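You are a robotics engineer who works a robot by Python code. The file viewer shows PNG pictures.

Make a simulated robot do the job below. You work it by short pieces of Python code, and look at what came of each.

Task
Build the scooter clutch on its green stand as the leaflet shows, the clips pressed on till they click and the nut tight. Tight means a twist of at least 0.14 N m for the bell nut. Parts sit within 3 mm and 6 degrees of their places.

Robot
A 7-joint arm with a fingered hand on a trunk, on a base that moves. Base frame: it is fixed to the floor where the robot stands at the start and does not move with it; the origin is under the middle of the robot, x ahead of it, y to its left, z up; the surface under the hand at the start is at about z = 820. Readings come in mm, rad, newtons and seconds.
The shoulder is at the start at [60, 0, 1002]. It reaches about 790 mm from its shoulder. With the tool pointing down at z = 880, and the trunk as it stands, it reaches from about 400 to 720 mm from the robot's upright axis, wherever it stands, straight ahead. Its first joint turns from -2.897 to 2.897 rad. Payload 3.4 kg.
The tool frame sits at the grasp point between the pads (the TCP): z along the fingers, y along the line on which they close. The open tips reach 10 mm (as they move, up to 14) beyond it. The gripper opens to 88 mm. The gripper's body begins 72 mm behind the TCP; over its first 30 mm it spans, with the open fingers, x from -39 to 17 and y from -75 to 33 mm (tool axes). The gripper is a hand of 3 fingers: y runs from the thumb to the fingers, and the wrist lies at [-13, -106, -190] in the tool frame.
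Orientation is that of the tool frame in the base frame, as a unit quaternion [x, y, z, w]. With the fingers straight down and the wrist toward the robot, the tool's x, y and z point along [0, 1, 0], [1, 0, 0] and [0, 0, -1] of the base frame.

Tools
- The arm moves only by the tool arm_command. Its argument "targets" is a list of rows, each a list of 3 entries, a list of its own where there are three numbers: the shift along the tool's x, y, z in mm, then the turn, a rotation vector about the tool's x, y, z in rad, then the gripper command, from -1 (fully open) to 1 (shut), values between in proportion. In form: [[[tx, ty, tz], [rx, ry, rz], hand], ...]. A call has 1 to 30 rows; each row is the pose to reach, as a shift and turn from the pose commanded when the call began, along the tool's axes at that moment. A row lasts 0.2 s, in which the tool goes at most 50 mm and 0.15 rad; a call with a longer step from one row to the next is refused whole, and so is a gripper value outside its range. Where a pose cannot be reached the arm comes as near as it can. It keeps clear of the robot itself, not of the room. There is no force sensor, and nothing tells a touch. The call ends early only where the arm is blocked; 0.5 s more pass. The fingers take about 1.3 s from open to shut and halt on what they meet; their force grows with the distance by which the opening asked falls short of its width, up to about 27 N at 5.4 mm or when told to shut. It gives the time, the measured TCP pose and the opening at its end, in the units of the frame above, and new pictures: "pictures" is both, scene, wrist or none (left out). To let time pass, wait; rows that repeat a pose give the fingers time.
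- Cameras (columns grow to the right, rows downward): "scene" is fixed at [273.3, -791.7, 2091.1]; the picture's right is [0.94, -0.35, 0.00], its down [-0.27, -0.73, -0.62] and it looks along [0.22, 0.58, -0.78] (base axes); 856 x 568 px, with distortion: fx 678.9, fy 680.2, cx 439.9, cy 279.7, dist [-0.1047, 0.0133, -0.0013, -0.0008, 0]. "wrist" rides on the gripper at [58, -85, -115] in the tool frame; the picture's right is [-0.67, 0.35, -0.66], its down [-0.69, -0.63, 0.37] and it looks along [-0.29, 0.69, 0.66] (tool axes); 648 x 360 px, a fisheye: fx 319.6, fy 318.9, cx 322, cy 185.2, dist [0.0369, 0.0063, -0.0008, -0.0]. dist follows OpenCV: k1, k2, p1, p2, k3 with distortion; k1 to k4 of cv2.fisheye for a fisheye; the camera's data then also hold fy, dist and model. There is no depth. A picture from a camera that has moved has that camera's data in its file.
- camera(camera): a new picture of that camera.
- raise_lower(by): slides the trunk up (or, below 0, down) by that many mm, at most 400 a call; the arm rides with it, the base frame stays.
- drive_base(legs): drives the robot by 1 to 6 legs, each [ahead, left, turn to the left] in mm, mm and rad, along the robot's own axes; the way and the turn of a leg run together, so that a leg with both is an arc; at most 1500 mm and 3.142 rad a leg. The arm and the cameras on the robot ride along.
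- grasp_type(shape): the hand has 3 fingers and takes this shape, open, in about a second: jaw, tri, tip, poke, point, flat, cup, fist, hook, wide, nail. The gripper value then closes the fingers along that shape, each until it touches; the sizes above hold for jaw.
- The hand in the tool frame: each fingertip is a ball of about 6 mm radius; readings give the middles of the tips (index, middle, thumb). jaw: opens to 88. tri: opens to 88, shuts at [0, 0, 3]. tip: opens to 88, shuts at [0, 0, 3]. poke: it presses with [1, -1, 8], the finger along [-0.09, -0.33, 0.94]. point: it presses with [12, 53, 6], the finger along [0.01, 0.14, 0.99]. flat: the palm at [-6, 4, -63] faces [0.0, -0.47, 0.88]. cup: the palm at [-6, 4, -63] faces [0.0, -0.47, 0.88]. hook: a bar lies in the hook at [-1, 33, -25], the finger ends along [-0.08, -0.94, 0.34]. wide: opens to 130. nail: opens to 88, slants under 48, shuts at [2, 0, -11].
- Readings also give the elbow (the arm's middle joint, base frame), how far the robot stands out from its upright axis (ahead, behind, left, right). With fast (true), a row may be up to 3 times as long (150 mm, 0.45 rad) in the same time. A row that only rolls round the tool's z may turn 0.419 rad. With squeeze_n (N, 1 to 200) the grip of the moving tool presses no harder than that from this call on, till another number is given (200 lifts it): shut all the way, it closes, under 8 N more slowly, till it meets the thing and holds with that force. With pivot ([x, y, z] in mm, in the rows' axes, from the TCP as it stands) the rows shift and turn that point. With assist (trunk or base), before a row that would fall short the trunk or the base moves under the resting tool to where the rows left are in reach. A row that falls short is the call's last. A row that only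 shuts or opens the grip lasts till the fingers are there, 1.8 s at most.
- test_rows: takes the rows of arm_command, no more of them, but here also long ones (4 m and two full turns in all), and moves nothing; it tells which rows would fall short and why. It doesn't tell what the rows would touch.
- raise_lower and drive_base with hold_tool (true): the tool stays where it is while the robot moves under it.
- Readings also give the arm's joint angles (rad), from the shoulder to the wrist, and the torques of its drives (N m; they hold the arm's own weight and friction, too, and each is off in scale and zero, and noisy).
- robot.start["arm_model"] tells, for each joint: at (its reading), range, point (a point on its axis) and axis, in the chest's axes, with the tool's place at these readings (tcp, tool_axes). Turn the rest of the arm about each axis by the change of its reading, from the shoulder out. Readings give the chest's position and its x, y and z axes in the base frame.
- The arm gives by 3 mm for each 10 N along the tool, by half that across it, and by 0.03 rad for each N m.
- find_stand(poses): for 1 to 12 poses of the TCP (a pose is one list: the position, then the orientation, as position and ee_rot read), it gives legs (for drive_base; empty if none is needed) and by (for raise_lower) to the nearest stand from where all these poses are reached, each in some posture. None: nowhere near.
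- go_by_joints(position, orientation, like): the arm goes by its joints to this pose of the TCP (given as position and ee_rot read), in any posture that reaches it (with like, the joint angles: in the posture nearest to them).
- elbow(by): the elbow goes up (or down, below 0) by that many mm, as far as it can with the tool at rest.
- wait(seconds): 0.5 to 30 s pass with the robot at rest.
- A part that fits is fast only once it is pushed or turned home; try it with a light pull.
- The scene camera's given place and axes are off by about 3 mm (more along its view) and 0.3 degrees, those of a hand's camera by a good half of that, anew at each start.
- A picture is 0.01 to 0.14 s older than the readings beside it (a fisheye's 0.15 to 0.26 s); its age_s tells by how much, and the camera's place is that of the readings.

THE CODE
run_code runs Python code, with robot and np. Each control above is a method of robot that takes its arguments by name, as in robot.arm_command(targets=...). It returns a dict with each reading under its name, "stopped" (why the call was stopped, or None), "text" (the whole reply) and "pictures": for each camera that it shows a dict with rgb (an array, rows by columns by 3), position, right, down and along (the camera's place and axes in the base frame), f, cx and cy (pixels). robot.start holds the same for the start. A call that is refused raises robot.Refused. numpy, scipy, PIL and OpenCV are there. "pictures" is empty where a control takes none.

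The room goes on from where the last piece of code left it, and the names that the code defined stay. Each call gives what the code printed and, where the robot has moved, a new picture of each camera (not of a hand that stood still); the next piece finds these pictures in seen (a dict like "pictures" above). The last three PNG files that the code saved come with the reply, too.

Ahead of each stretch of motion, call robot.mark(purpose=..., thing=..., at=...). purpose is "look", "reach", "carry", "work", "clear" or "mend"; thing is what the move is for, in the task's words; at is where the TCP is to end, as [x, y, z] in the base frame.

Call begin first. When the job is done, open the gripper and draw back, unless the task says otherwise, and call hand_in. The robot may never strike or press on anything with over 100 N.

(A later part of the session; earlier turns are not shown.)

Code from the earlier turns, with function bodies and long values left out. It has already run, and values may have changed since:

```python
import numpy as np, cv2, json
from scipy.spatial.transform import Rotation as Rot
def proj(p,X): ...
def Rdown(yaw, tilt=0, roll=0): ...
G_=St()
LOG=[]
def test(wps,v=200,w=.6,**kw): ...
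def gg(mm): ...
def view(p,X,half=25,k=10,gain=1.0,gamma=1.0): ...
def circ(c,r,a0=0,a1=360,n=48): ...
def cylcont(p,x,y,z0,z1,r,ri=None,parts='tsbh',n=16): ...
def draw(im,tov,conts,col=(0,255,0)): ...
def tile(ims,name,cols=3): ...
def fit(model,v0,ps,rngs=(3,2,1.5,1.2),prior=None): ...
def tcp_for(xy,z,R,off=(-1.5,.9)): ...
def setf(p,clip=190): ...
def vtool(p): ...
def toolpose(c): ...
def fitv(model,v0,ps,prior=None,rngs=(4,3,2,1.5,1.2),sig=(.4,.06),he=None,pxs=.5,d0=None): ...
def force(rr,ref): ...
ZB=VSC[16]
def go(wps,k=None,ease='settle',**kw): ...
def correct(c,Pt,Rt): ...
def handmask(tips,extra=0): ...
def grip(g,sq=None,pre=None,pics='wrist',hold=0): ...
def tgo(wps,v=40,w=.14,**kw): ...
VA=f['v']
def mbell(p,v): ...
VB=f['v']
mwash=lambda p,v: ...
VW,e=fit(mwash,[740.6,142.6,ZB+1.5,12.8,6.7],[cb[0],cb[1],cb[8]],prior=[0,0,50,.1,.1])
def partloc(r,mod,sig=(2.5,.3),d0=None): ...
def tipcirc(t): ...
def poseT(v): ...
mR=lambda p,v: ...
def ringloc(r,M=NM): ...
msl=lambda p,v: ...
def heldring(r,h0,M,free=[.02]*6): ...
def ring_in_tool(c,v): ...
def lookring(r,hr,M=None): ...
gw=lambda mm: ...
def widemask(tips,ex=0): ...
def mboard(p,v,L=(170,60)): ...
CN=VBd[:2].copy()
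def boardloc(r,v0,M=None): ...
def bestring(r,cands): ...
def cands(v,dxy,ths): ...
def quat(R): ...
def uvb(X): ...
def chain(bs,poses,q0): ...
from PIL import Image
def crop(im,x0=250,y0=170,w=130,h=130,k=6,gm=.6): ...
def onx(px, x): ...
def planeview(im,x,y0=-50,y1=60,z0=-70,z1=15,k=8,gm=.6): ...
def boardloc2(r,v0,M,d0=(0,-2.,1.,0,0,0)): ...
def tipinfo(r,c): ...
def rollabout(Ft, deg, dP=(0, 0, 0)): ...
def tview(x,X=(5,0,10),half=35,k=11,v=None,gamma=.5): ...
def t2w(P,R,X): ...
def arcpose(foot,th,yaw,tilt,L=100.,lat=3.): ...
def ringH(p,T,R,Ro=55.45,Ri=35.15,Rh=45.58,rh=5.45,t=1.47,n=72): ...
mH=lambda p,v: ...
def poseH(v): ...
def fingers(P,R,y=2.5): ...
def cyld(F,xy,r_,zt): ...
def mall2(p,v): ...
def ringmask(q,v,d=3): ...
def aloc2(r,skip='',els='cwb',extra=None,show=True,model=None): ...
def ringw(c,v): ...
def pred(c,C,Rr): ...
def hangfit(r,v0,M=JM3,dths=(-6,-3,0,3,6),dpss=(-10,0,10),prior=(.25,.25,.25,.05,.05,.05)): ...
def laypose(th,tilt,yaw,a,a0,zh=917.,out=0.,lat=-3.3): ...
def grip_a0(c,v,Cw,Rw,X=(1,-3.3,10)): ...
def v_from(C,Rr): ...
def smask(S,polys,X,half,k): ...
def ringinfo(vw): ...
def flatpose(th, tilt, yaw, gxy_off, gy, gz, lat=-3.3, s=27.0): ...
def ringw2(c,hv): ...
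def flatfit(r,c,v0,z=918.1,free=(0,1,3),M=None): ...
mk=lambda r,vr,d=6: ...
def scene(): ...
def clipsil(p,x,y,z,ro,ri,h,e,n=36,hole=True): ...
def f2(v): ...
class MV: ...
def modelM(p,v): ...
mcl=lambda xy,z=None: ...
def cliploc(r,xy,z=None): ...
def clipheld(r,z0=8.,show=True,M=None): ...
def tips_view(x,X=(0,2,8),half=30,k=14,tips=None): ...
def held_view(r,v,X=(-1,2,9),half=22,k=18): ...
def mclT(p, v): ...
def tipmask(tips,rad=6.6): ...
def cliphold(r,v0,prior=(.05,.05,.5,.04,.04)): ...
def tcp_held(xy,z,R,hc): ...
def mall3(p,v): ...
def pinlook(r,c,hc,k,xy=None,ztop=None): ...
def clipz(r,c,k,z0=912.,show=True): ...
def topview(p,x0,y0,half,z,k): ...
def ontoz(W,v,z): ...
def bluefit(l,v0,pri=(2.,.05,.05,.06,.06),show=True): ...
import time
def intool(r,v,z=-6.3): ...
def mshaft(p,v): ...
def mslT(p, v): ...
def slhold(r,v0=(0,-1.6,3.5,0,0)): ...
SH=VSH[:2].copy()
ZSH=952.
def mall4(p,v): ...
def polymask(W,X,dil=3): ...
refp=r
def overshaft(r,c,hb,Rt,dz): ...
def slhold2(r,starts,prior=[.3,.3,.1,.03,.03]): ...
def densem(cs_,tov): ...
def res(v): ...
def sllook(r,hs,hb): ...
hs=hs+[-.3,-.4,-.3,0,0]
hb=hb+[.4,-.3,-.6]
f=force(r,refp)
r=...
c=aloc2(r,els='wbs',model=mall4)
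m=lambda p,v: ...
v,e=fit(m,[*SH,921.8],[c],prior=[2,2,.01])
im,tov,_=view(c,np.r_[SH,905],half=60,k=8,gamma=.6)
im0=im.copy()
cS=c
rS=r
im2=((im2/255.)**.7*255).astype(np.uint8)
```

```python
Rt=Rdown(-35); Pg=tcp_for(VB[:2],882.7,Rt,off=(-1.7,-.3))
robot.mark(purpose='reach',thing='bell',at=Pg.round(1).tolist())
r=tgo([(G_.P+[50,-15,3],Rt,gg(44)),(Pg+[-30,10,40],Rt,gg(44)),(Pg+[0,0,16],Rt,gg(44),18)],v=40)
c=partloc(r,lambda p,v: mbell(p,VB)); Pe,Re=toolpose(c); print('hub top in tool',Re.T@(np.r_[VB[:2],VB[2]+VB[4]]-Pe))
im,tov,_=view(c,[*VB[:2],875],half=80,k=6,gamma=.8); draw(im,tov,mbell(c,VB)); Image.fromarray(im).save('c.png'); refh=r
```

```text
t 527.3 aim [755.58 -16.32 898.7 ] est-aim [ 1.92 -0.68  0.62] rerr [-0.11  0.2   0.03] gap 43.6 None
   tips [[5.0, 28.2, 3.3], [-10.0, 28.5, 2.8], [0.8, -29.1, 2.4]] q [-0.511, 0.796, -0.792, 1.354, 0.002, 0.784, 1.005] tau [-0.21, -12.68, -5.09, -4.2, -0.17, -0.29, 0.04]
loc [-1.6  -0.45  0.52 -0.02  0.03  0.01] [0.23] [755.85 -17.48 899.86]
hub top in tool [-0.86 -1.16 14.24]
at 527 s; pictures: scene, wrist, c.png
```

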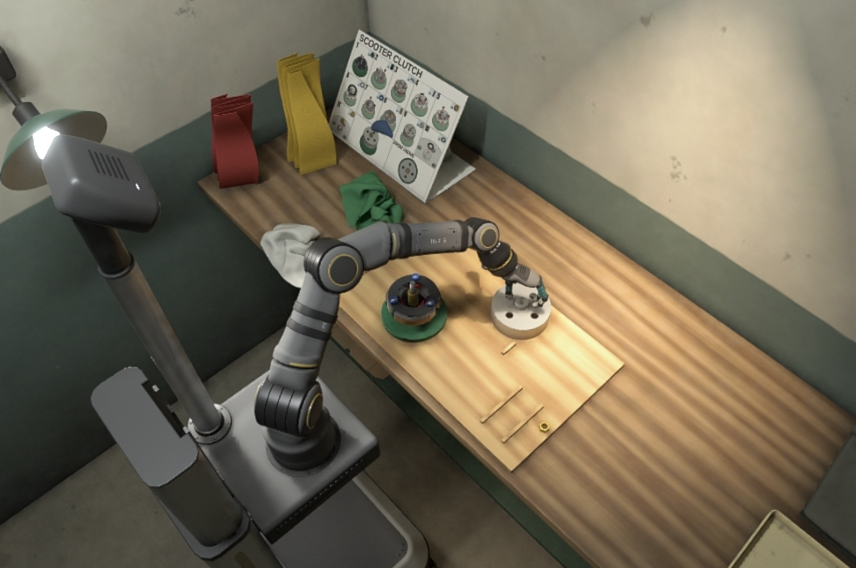

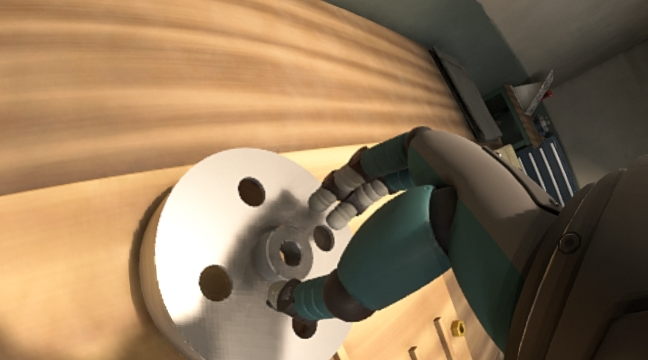

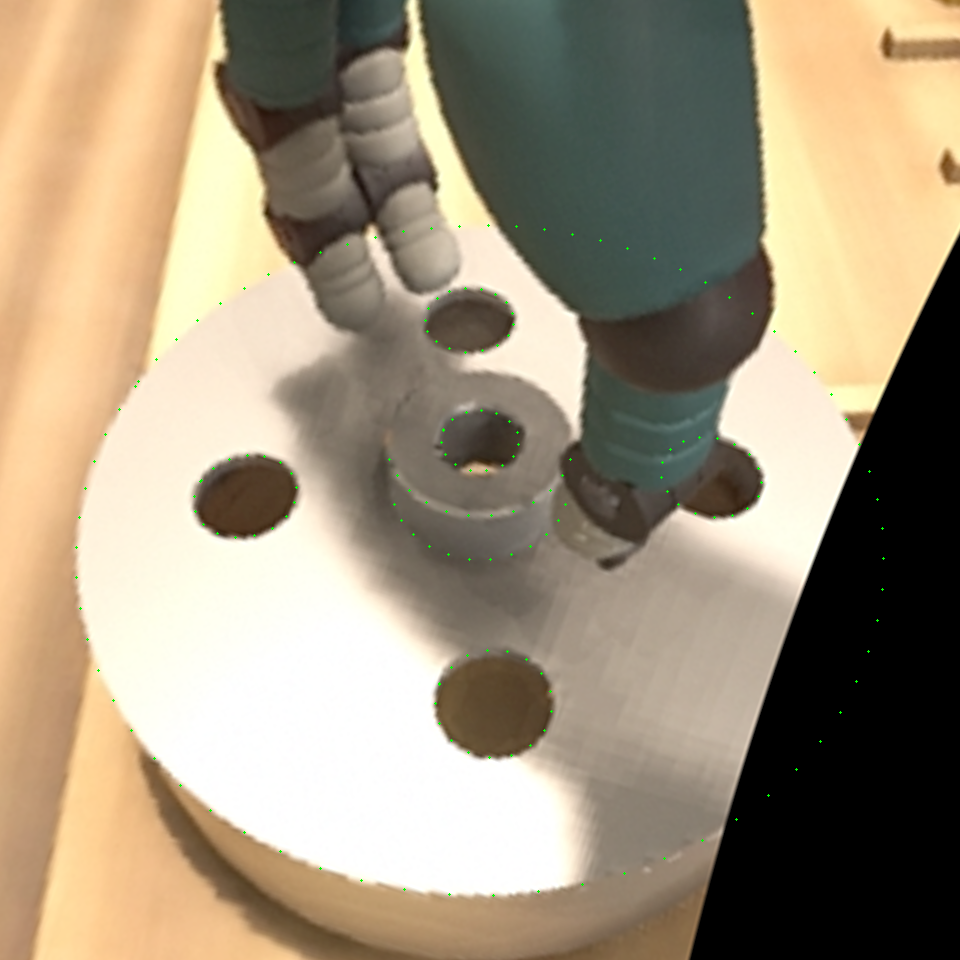

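```python
P,R=correct(c,Pg,Rt); print(P-G_.P)
r=go([(P+[0,0,5],R,gg(42),6),(P,R,gg(38),3)],k=.3,pics='wrist')
c=partloc(r,lambda p,v: mbell(p,VB)); Pe,Re=toolpose(c); x=Re.T@(np.r_[VB[:2],VB[2]+VB[4]]-Pe); print('hub top in tool',x,force(r,refh),tipcirc(r['fingertips']))
if abs(x[0]+1.7)<1.6 and abs(x[1])<2 and x[2]<-1:
    r1=grip(1,sq=25,pre=[0,0,min(0,-(x[2]+2.9))],hold=1)
    robot.mark(purpose='carry',thing='bell',at=[530.,69.,933.])
    r=go([(G_.P+[0,0,15],G_.R,1,5)],k=.3,pics='wrist'); print(force(r,refh))
def mbT(p,v):
    # v: centre of the bell's top face in the tool-up frame, tilts, hole angle
    R=Rot.from_rotvec(np.radians([v[3],v[4],0])).as_matrix(); C=np.array(v[:3]); pl={'position':R.T@(p['position']-C)}
    return [X@R.T+C for X in mbell(pl,[0,0,0,VB[3],VB[4],VB[5],VB[6],VB[7],v[5],VB[9]])]
def bellhold(r,v0):
    q=vtool(r['W']); m=handmask(r['fingertips'],2); m[-3:]=1; q['mask']=m
    v,e=fit(mbT,v0,[q],rngs=(6,4,3,2,1.5,1.2),prior=[.1,.1,.1,.05,.05,.01])
    R=Rot.from_rotvec(np.radians([v[3],v[4],0])).as_matrix(); b=v[:3]+R@[0,0,-2.5]; print('bell top',v,'bore bottom',b,'e %.2f'%e)
    im,tov,_=view(q,[0,-1.6,-12],half=80,k=5,gamma=.8); draw(im,tov,mbT(q,v)); return v,b,im
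hB,bB,im=bellhold(r,[-1,-1.7,-9.3,0,0,22.6+35]); Image.fromarray(im).save('c.png')
```

```text
[ -0.27   1.16 -17.16]
t 529.2 aim [756.66 -15.63 881.98] est-aim [-0.65 -0.75  0.66] rerr [ 0.03 -0.07 -0.  ] gap 38.8 None
   tips [[5.1, 25.5, 3.2], [-9.6, 25.1, 3.2], [-0.1, -26.8, 2.1]] q [-0.515, 0.82, -0.785, 1.377, 0.007, 0.744, 1.023] tau [-0.35, -10.68, -3.79, -2.64, -0.04, 0.0, -0.06]
loc [ 0.16 -0.33 -0.3   0.01  0.02  0.  ] [0.27] [756.13 -16.69 882.31]
hub top in tool [-1.71 -0.96 -3.31] [0.24 0.13 4.43] (array([-1.55, -0.25]), np.float64(26.592984568208724))
t 530.4 gap 24.3 tips [[5.1, 17.3, 3.1], [-9.2, 17.2, 3.3], [-0.1, -19.8, 3.7]] None
t 532.6 aim [756.46 -15.86 897.18] est-aim [-1.96  0.02  0.09] rerr [-0.04  0.31 -0.  ] gap 16.9 None
   tips [[8.3, 14.5, 3.6], [-9.5, 17.2, 3.3], [-0.4, -15.6, 2.2]] q [-0.524, 0.791, -0.796, 1.374, -0.003, 0.775, 1.012] tau [-0.55, -17.06, -7.84, -6.2, -0.55, -0.6, 0.01]
[ 1.83  0.27 -9.46]
bell top [  0.24  -3.06 -10.52   0.47   1.32  58.38] bore bottom [  0.18  -3.03 -13.02] e 0.05
at 533 s; pictures: scene, wrist, c.png
```

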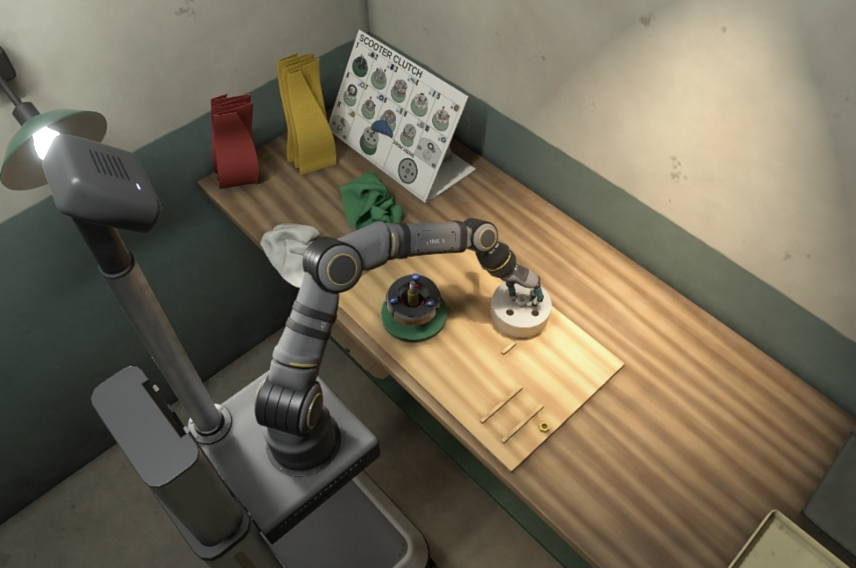

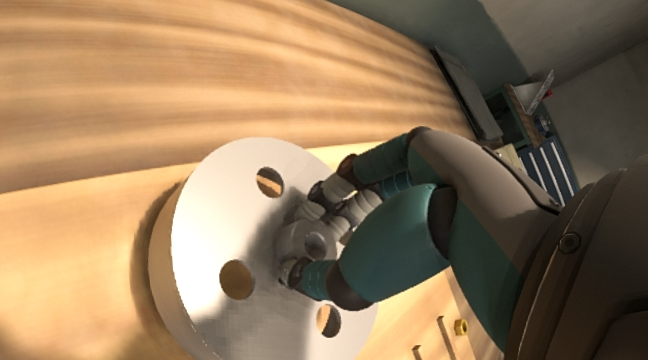

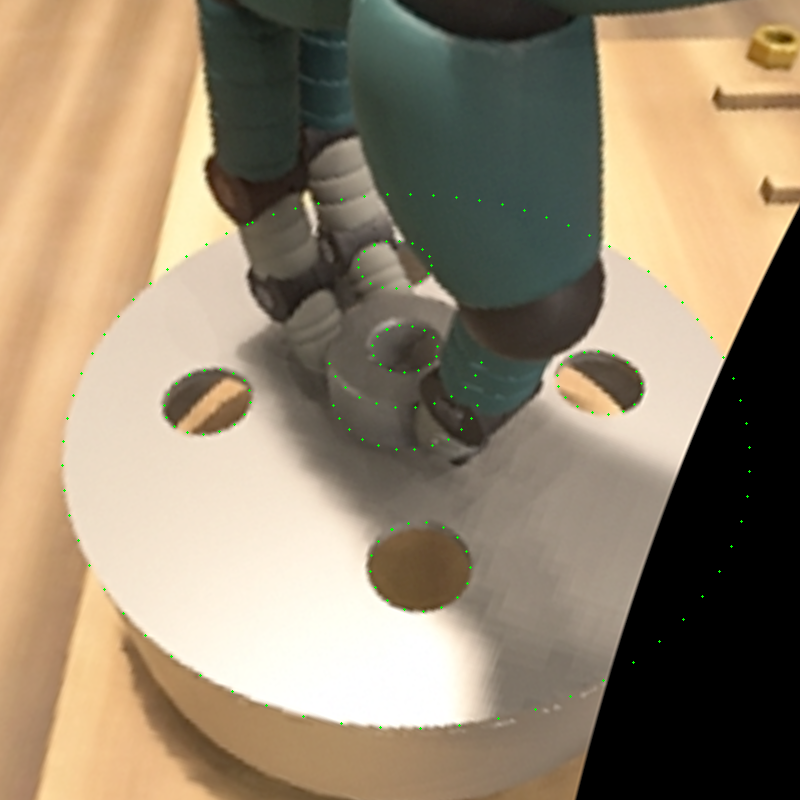

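```python
h1,_,_=bellhold(r1,[-1,-1.7,-9.3,0,0,22.6+35])
def fresh(r):
    cam=robot.camera(camera='wrist'); r2=dict(r); W2=dict(r['W']); W2['rgb']=cam['pictures']['wrist']['rgb']; setf(W2,200); r2['W']=W2; print(cam['text'][:80]); return r2
r2=fresh(r); h2,_,im=bellhold(r2,hB)
time.sleep(1.); r3=fresh(r); h3,_,im=bellhold(r3,hB)
q=vtool(r3['W']); im,tov,_=view(q,[0,-1.6,-3],half=32,k=14,gamma=.7); draw(im,tov,mbT(q,h3)); Image.fromarray(im).save('c.png')
```

```text
bell top [-0.16 -2.09 -9.23  0.06 -0.07 57.54] bore bottom [ -0.15  -2.09 -11.73] e 0.05
taken
bell top [  0.2   -3.07 -10.47   0.45   1.27  58.35] bore bottom [  0.15  -3.05 -12.97] e 0.03
taken
bell top [  0.21  -3.07 -10.48   0.44   1.3   58.34] bore bottom [  0.15  -3.05 -12.98] e 0.03
at 533 s; pictures: c.png
```

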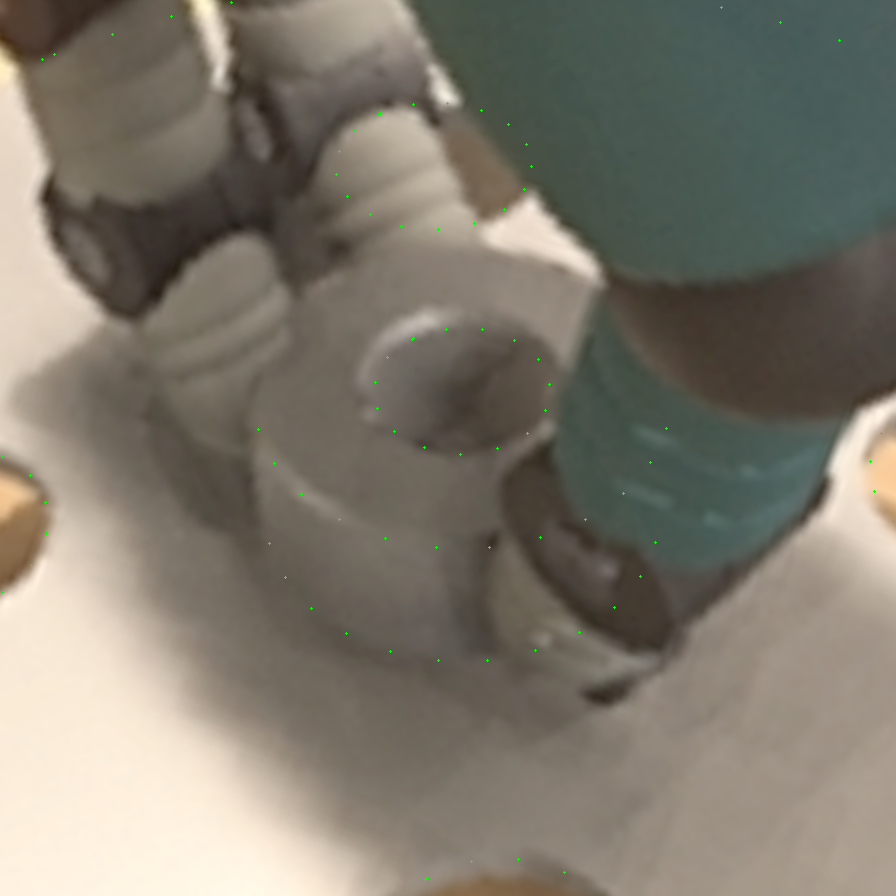

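```python
r=go([(G_.P+[-45,17,22],G_.R,1,14)],k=.3,pics='wrist')
hB,bB,im=bellhold(r,hB); Image.fromarray(im).save('c.png')
```

```text
t 534.1 aim [710.87   1.15 919.21] est-aim [-2.37  0.46  0.02] rerr [-0.13  0.16 -0.  ] gap 16.9 None
   tips [[8.3, 14.5, 3.6], [-8.8, 16.4, 4.1], [1.5, -17.1, 2.1]] q [-0.719, 0.654, -0.881, 1.546, -0.084, 0.791, 1.098] tau [-0.51, -14.28, -7.44, -6.51, -0.61, -0.43, 0.09]
bell top [  0.1   -2.08 -10.62   0.73   1.19  55.15] bore bottom [  0.05  -2.05 -13.12] e 0.03
at 534 s; pictures: scene, wrist, c.png
```

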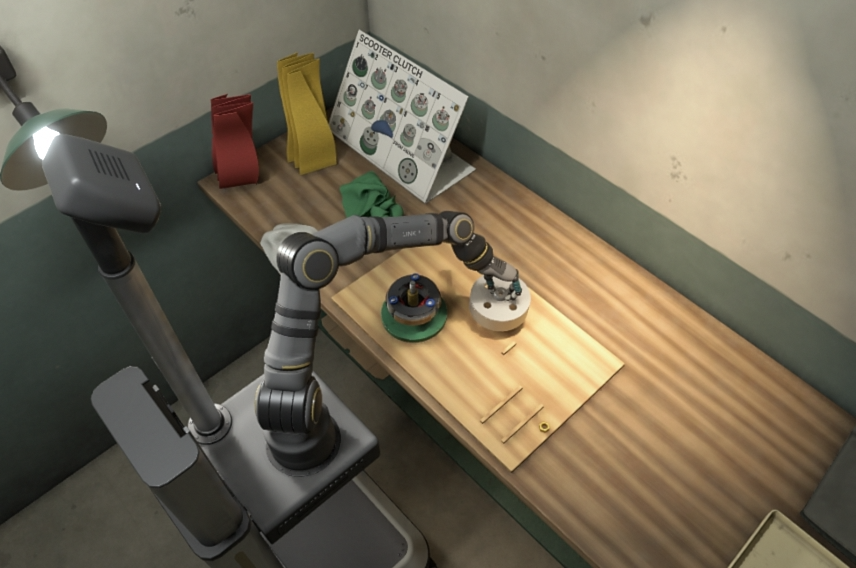

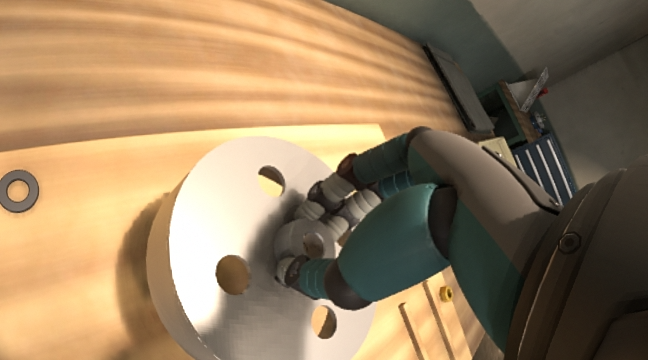

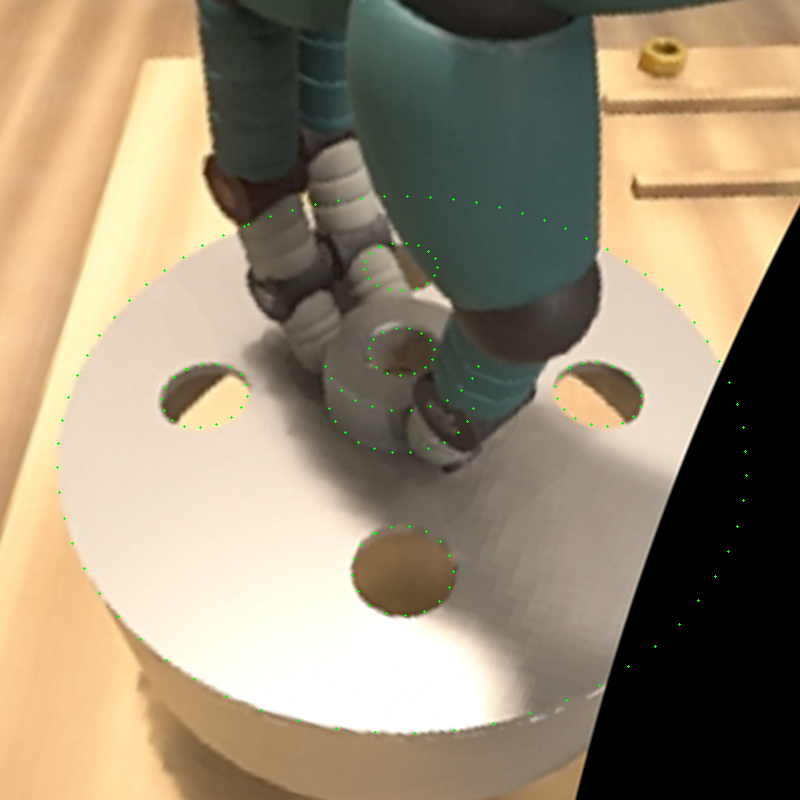

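```python
Rb=lambda v:Rot.from_rotvec(np.radians([v[3],v[4],0])).as_matrix()
ax=t2w(np.zeros(3),Rdown(-35),Rb(hB)@[0,0,1]); Rt=Rot.from_rotvec(np.cross(ax,[0,0,1.])).as_matrix()@Rdown(-35)
Pt=np.r_[SH,ZSH+8]-t2w(np.zeros(3),Rt,bB)-[-.3,1.8,-1.8]
r=tgo([(G_.P+[-22,9,60],Rt,1,24),([630,32,1011],Rt,1,28),(Pt+[12,-4,39],Rt,1,28),(Pt+[0,0,30],Rt,1,12),(Pt,Rt,1,10)],v=28)
hB,bB,im=bellhold(r,hB); Image.fromarray(im).save('c.png'); refp=r
```

```text
t 537.5 aim [531.3   69.37 974.89] est-aim [-1.56  1.03 -1.4 ] rerr [ 0.01 -0.23  0.03] gap 17.2 None
   tips [[4.8, 14.2, 2.8], [-10.2, 15.9, 3.5], [0.5, -17.3, 2.7]] q [-1.623, 0.182, -1.187, 1.927, -0.555, 1.134, 1.688] tau [-0.1, -3.99, -2.39, -6.57, -0.95, -0.06, 0.06]
bell top [ -0.34  -4.81 -11.14   0.64  -0.12  52.63] bore bottom [ -0.33  -4.78 -13.64] e 0.06
at 537 s; pictures: scene, wrist, c.png
```

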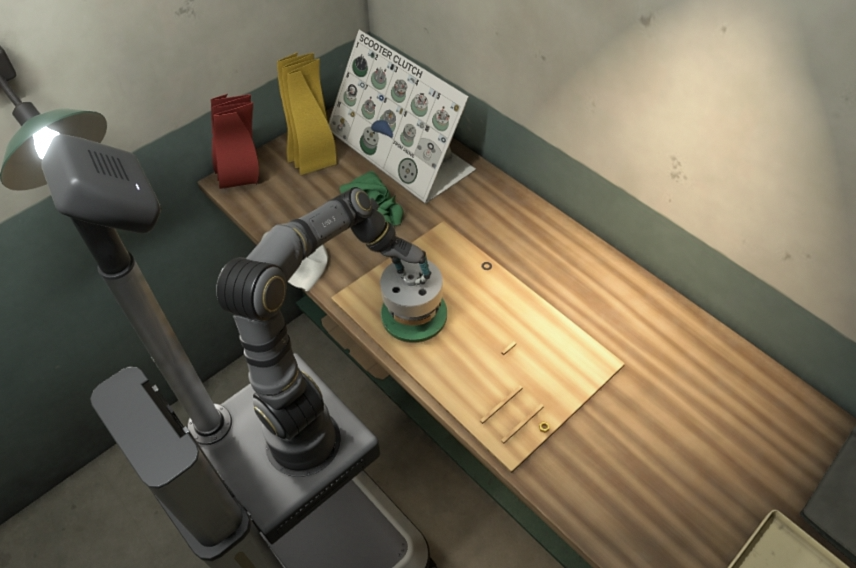

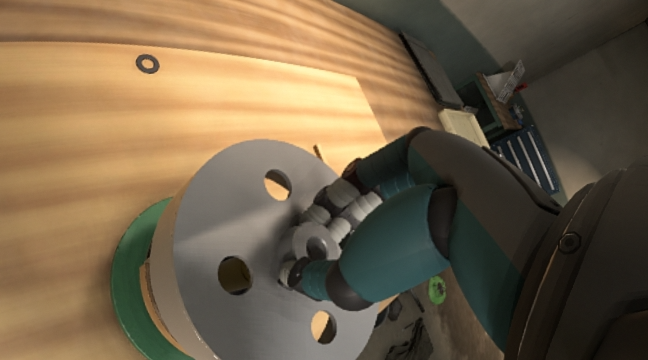

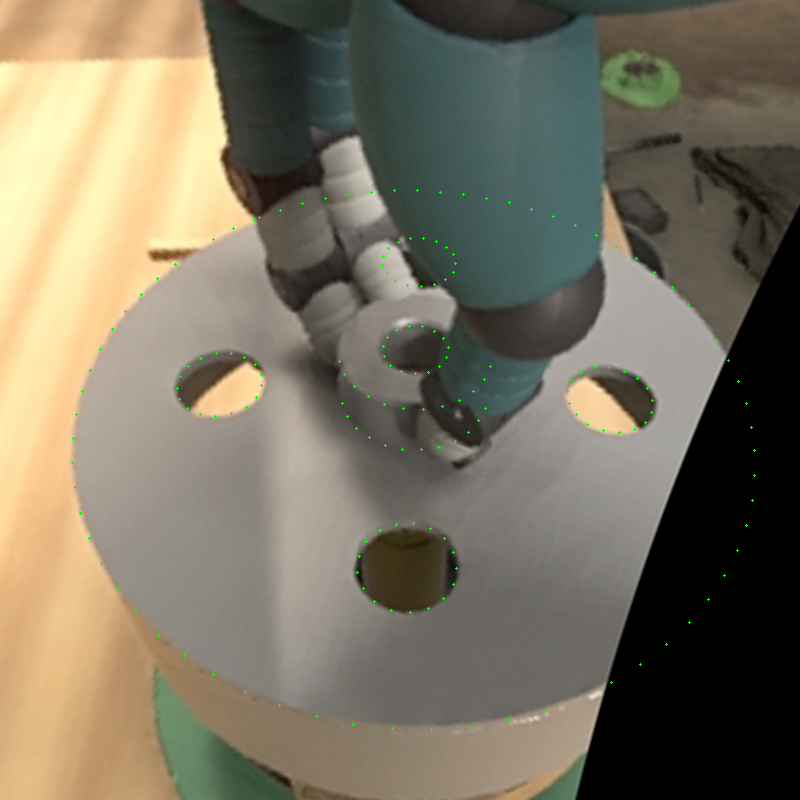

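```python
refs=[]
for l in LOG[-16:]:
    if any(abs(l['clock']-t)<.12 for t in(509.3,514.9,518.4,520.0)):
        q=vtool(l['W']); refs.append(aloc2(l,els='wbs',extra=polymask(q,np.vstack(mslT(q,hs)),10),model=mall4,show=False))
refs.append(cS)
def mgreen(p,v):
    az=np.degrees(np.arctan2(p['position'][1]-v[1],p['position'][0]-v[0])); return [circ((v[0],v[1],v[2]),v[3],az-60,az+75,46)]
def medge(p,v):
    u=np.array([np.cos(np.radians(v[1])),np.sin(np.radians(v[1]))]); n=np.array([-u[1],u[0]]); w=np.array([np.cos(np.radians(v[3])),np.sin(np.radians(v[3]))])
    A=np.r_[CN+n*v[0],ZB]; E=A+np.r_[-u,0]*np.r_[np.linspace(100,250,12),np.linspace(450,560,8)][:,None]
    Bc=np.r_[CN-u*v[2],ZB]; S_=Bc-np.r_[w,0]*np.linspace(10,130,10)[:,None]
    return [E[:12],E[12:],S_]
for c_ in refs: c_['mask']=handmask(rS['fingertips'],2); c_['mask'][-3:]=1; c_['mask'][:,:3]=1
VG,e=fit(mgreen,[*SH,838,75],refs,rngs=(5,3,2,1.5,1.2),prior=[.2,.2,.05,.01]); print(VG,e)
VE,e=fit(medge,[0,112.5,598,22.5],refs,rngs=(6,4,3,2,1.5,1.2)); print(VE,e)
def mland(p,v): return mgreen(p,VG)+medge(p,VE)+mwash(p,VW)
def bloc(r,hB,show=True):
    q=vtool(r['W']); Rr=Rb(hB); X=np.vstack([circ((0,0,z),66.5,0,359,60) for z in(0,-40.1)])@Rr.T+hB[:3]
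    c=aloc2(r,extra=polymask(q,X,2),model=mland,show=show); return c
for c_ in refs:
    f=fitv(mland,[0.],[c_],prior=[50],sig=(2.5,.3),rngs=(3,2,1.5,1.2)); print(f['d'][0],f['med'])
c=bloc(r,hB); e=t2w(*toolpose(c),bB)-np.r_[SH,ZSH]; print('bore - tip',e)
im,tov,_=view(c,np.r_[SH,912],half=22,k=18,gamma=.45); draw(im,tov,cylcont(c,*SH,882,921.3,10.6,6.45,parts='sfn')); Image.fromarray(im).save('c.png')
```

```text
loc [ 0.09  3.89 -1.35 -0.24 -0.36 -0.46] [0.23] [529.28  71.78 993.27]
loc [ 0.39  2.05 -1.21 -0.02 -0.33 -0.39] [0.26] [533.28  70.16 982.57]
loc [ 0.6   2.94 -2.46 -0.24 -0.18 -0.4 ] [0.27] [535.    72.83 977.69]
loc [ 0.92  2.24 -0.72 -0.2  -0.26 -0.45] [0.29] [534.53  72.23 962.71]
[530.96  68.85 848.15  74.76] 0.0900763498670359
[ -0.32 112.29 581.08  21.36] 0.08758370348943284
[ 0.04 -0.01 -0.24 -0.02 -0.02 -0.04] [0.18]
[ 0.14  0.08 -0.03  0.02 -0.02 -0.1 ] [0.14]
[ 0.05  0.06 -0.14 -0.02 -0.01 -0.06] [0.15]
[ 0.15 -0.06 -0.17 -0.01 -0.01 -0.07] [0.18]
[ 0.22  0.09 -0.32 -0.02 -0.01 -0.07] [0.17]
loc [-0.12  1.88  1.18 -0.17 -0.18 -0.33] [0.18] [529.4   71.72 975.09]
bore - tip [-3.41 -1.5   9.5 ]
at 537 s; pictures: a.png, c.png
```

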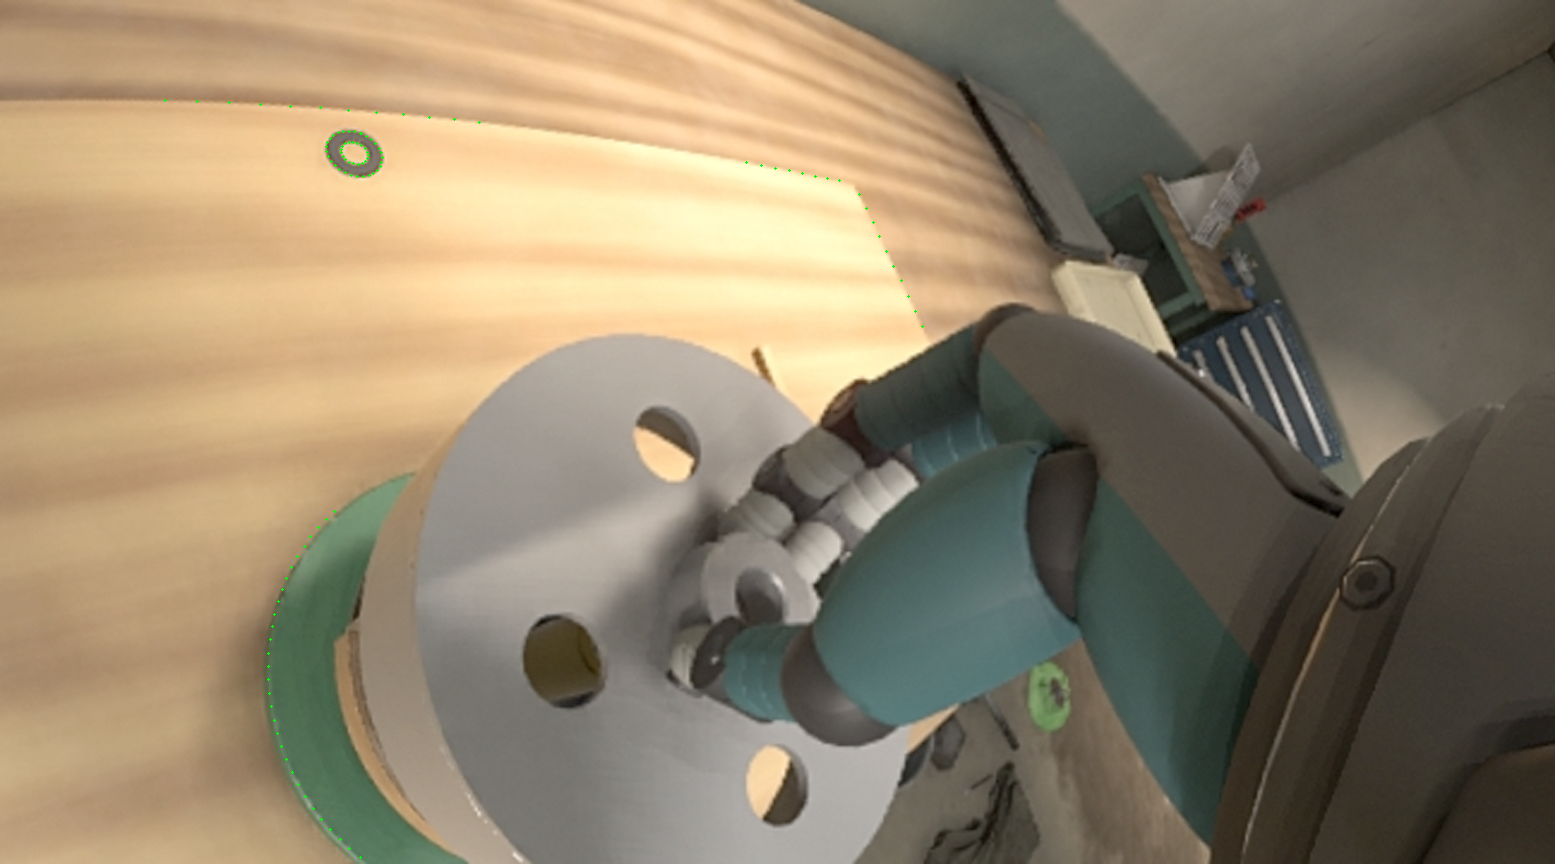

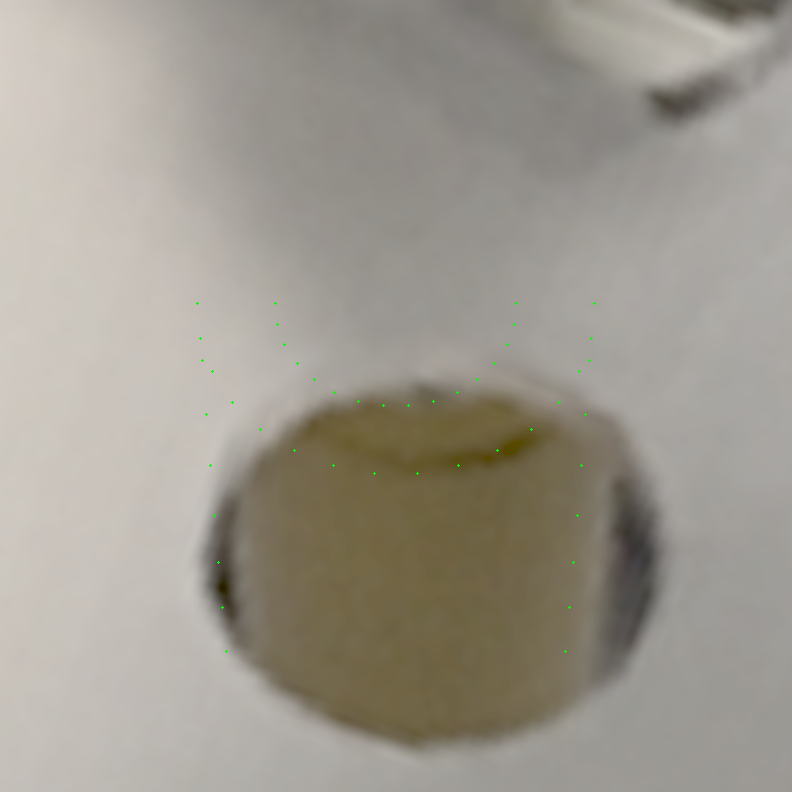

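```python
def bellstep(r):
    global hB,bB
    hB,bB,im=bellhold(r,hB); c=bloc(r,hB,show=False); e=t2w(*toolpose(c),bB)-np.r_[SH,ZSH]; print('bore - tip',e,'tilt',np.degrees(t2w(np.zeros(3),toolpose(c)[1],Rb(hB)@[0,0,1])[:2]),'F',force(r,refp))
    im2,tov,_=view(c,np.r_[SH,912],half=22,k=18,gamma=.45); draw(im2,tov,cylcont(c,529.15,69.0,882,921.3,10.6,6.45,parts='sfn')); tile([im,im2],'c.png',2); return c,e
ax=t2w(np.zeros(3),toolpose(c)[1],Rb(hB)@[0,0,1]); Rt=Rot.from_rotvec(np.cross(ax,[0,0,1.])).as_matrix()@toolpose(c)[1]
P,R=overshaft(r,c,bB,Rt,3); P=P+[-.5,-.2,0]; print(P-G_.P)
r=go([(P+[0,0,2.5],R,1,3),(P,R,1,2.5)],k=.3,pics='wrist'); c,e=bellstep(r)
```

```text
[ 3.24  1.06 -6.5 ]
t 538.7 aim [533.45  71.15 967.4 ] est-aim [ 0.4  -0.56 -0.89] rerr [-0.08 -0.22 -0.  ] gap 17.2 None
   tips [[4.8, 14.2, 2.8], [-10.2, 15.9, 3.5], [0.0, -16.8, 3.1]] q [-1.574, 0.209, -1.171, 1.922, -0.503, 1.098, 1.646] tau [-0.46, -5.0, -3.16, -6.75, -0.91, -0.03, 0.06]
bell top [ -0.37  -4.98 -11.06   0.6    0.34  52.86] bore bottom [ -0.38  -4.96 -13.56] e 0.04
loc [-0.03  2.48  0.16 -0.13 -0.1  -0.32] [0.19] [533.47  72.62 966.95]
bore - tip [ 0.22 -0.48  1.44] tilt [ 0.27 -0.23] F [ 0.36  0.04 -0.81]
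at 539 s; pictures: scene, wrist, c.png
```

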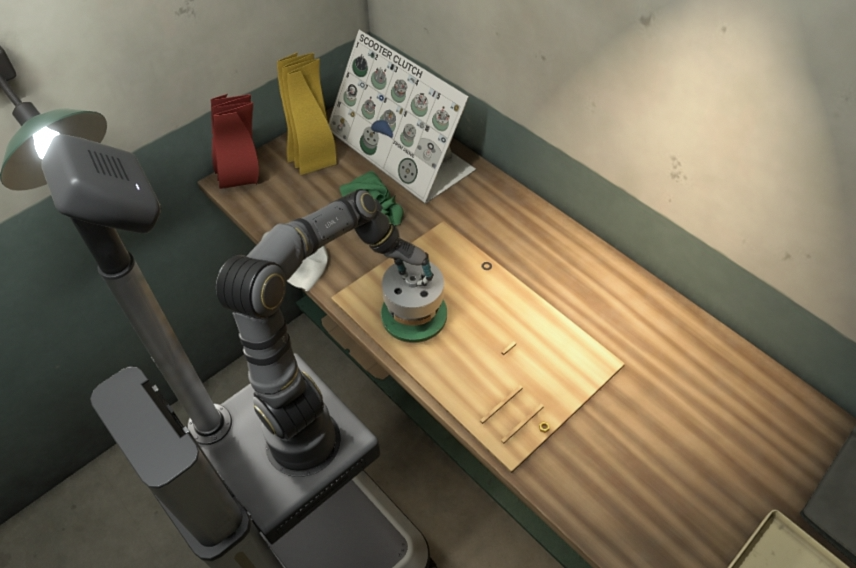

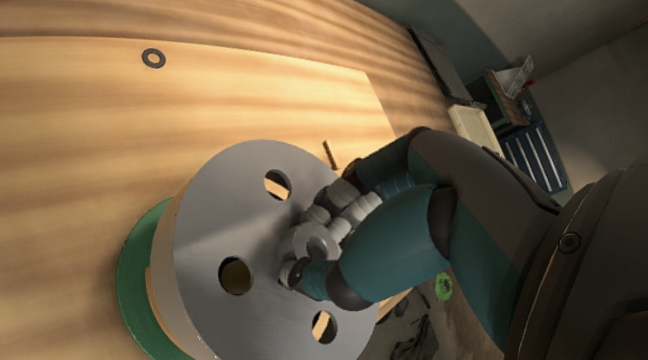

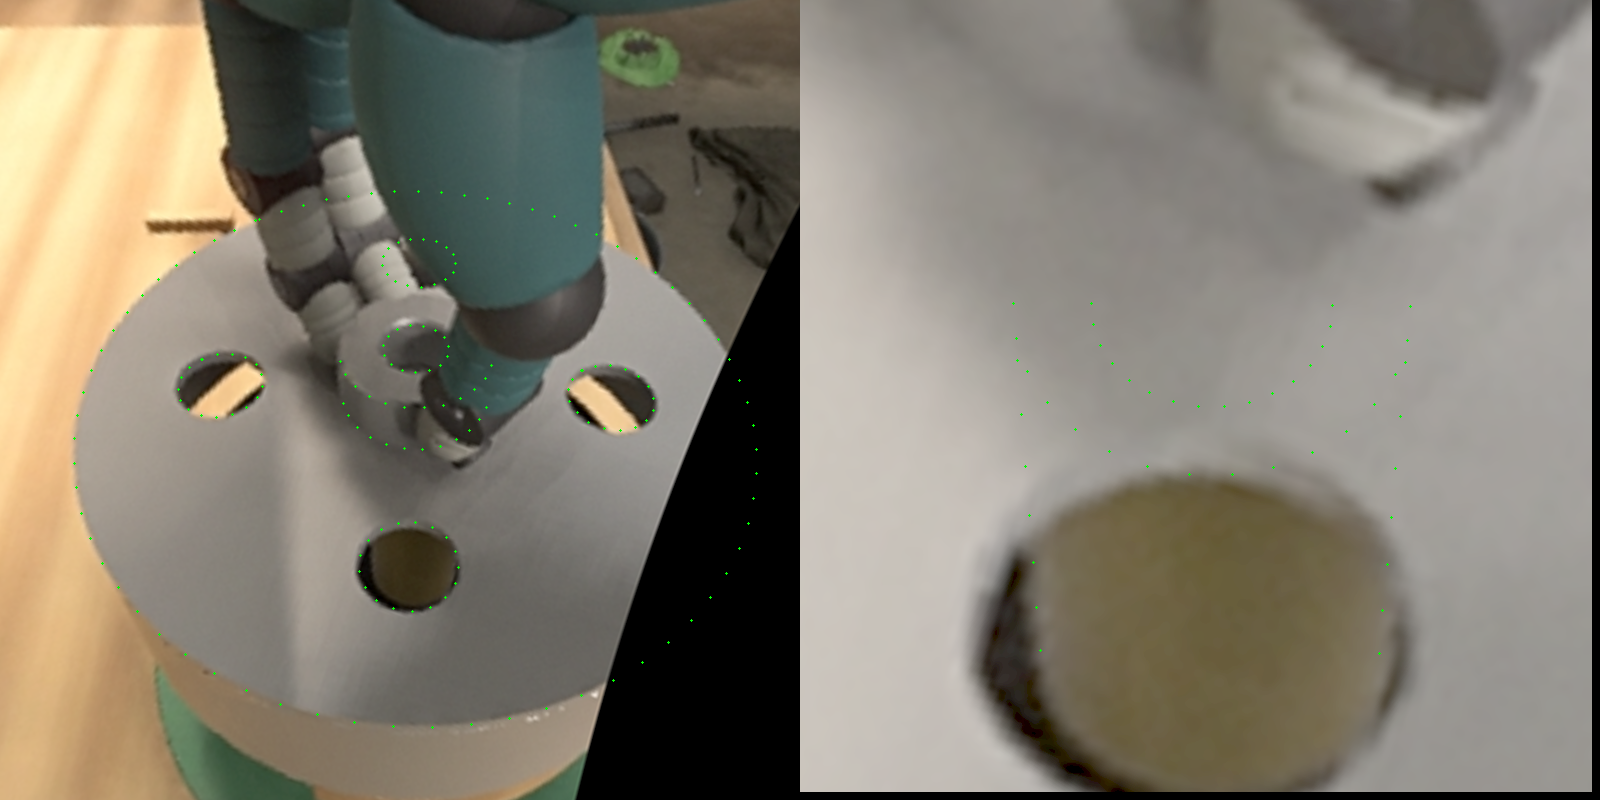

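```python
P=G_.P+[-.4,.6,0]
r=go([(P+[0,0,-1],G_.R,1,1.5),(P+[0,0,-5],G_.R,1,1.5)],k=0,pics='wrist'); c,e=bellstep(r)
```

```text
t 540.2 aim [533.17  71.59 962.14] est-aim [ 0.69 -0.28 -0.77] rerr [-0.06 -0.16 -0.1 ] gap 16.9 None
   tips [[6.2, 13.1, 2.8], [-9.4, 17.9, 2.8], [-3.1, -15.9, 1.4]] q [-1.564, 0.223, -1.164, 1.93, -0.492, 1.082, 1.649] tau [-0.1, -4.63, -2.93, -6.45, -0.9, -0.08, 0.04]
bell top [ -0.09  -5.64 -10.84   1.92   1.84  60.74] bore bottom [ -0.17  -5.56 -13.34] e 0.04
loc [-0.65  2.43 -0.04 -0.19 -0.08 -0.34] [0.2] [532.78  73.16 961.69]
bore - tip [-0.66 -0.55 -3.59] tilt [ 0.73 -2.16] F [-0.23  0.14  0.48]
at 540 s; pictures: scene, wrist, c.png
```

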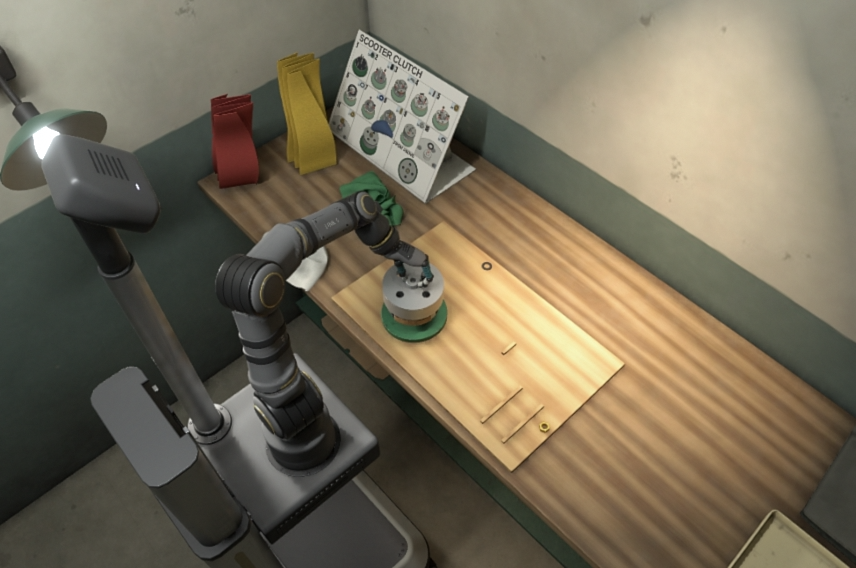

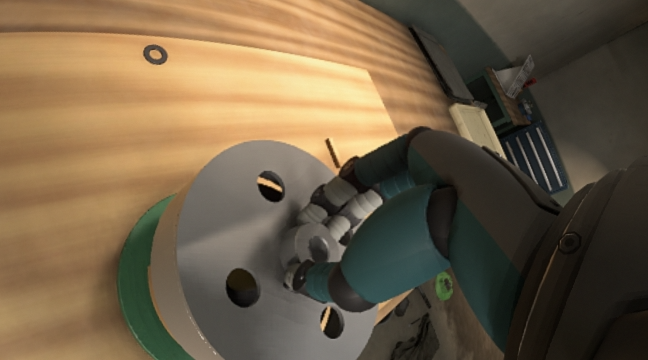

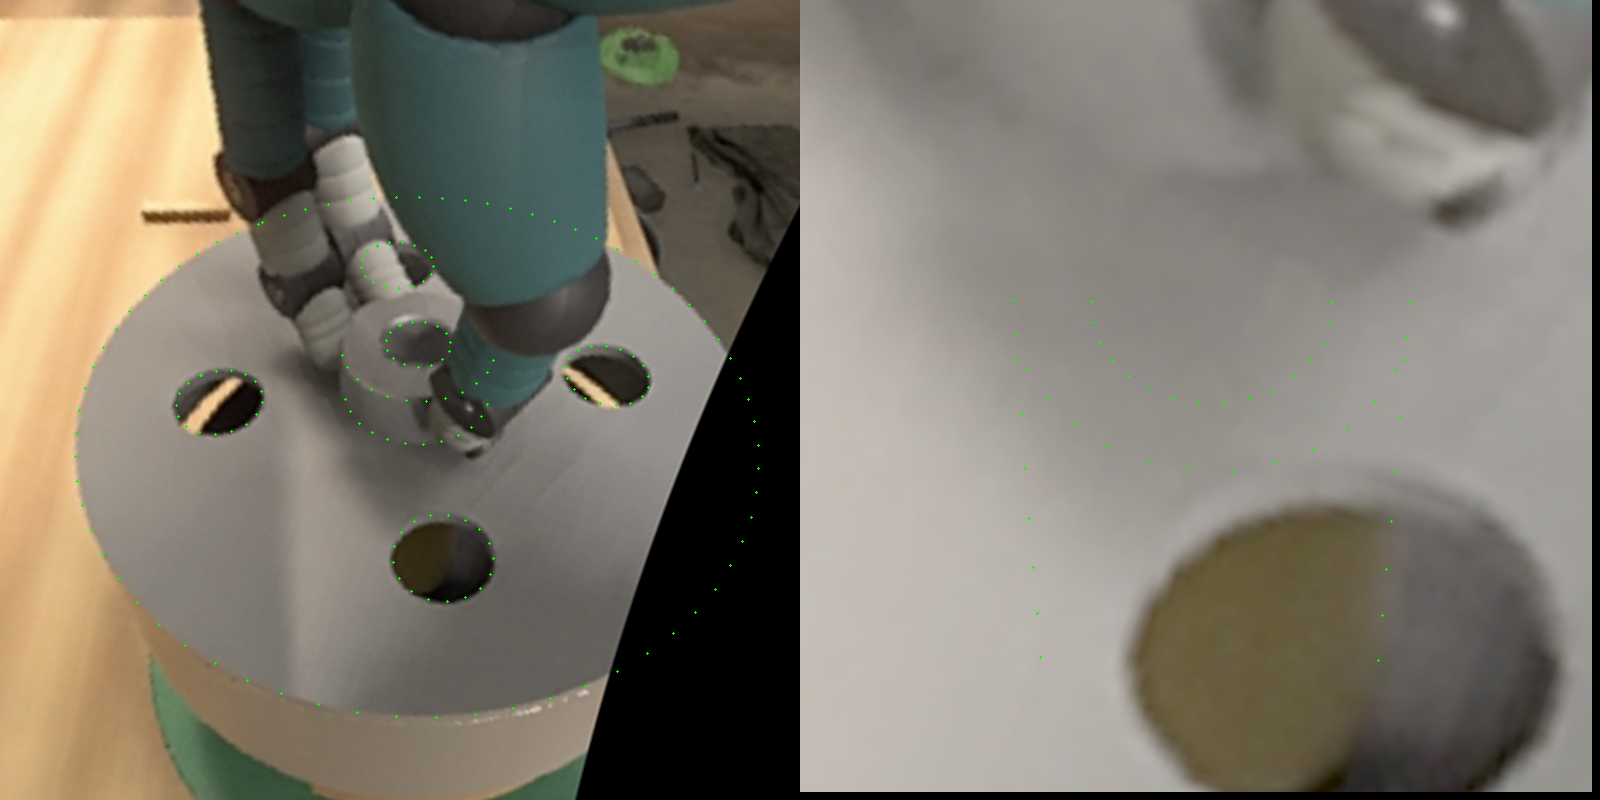

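```python
ax=t2w(np.zeros(3),toolpose(c)[1],Rb(hB)@[0,0,1]); Rt=Rot.from_rotvec(np.cross(ax,[0,0,1.])*.8).as_matrix()@toolpose(c)[1]
P,R=overshaft(r,c,bB,Rt,-17); P=P+[-.3,-.2,0]; print(P-G_.P)
r=go([(P+[0,0,8],R,1,3),(P,R,1,3)],k=0,pics='wrist'); c,e=bellstep(r)
```

```text
[  0.22   0.74 -13.51]
t 541.9 aim [533.39  72.33 948.62] est-aim [ 0.31 -0.08 -2.15] rerr [ 0.29 -0.16 -0.09] gap 16.9 None
   tips [[6.2, 13.1, 2.8], [-8.6, 16.2, 3.6], [-1.6, -17.1, 2.4]] q [-1.539, 0.281, -1.14, 1.944, -0.471, 1.049, 1.656] tau [-0.33, -5.91, -3.81, -6.42, -0.91, -0.05, 0.1]
bell top [ -0.21  -4.9  -11.2    1.85   0.82  56.44] bore bottom [ -0.25  -4.82 -13.7 ] e 0.03
loc [-1.02  2.05  1.41 -0.08 -0.14 -0.29] [0.21] [532.45  73.95 948.12]
bore - tip [ -0.49   0.55 -17.46] tilt [-0.61 -0.11] F [-0.33  0.33 -0.15]
at 542 s; pictures: scene, wrist, c.png
```

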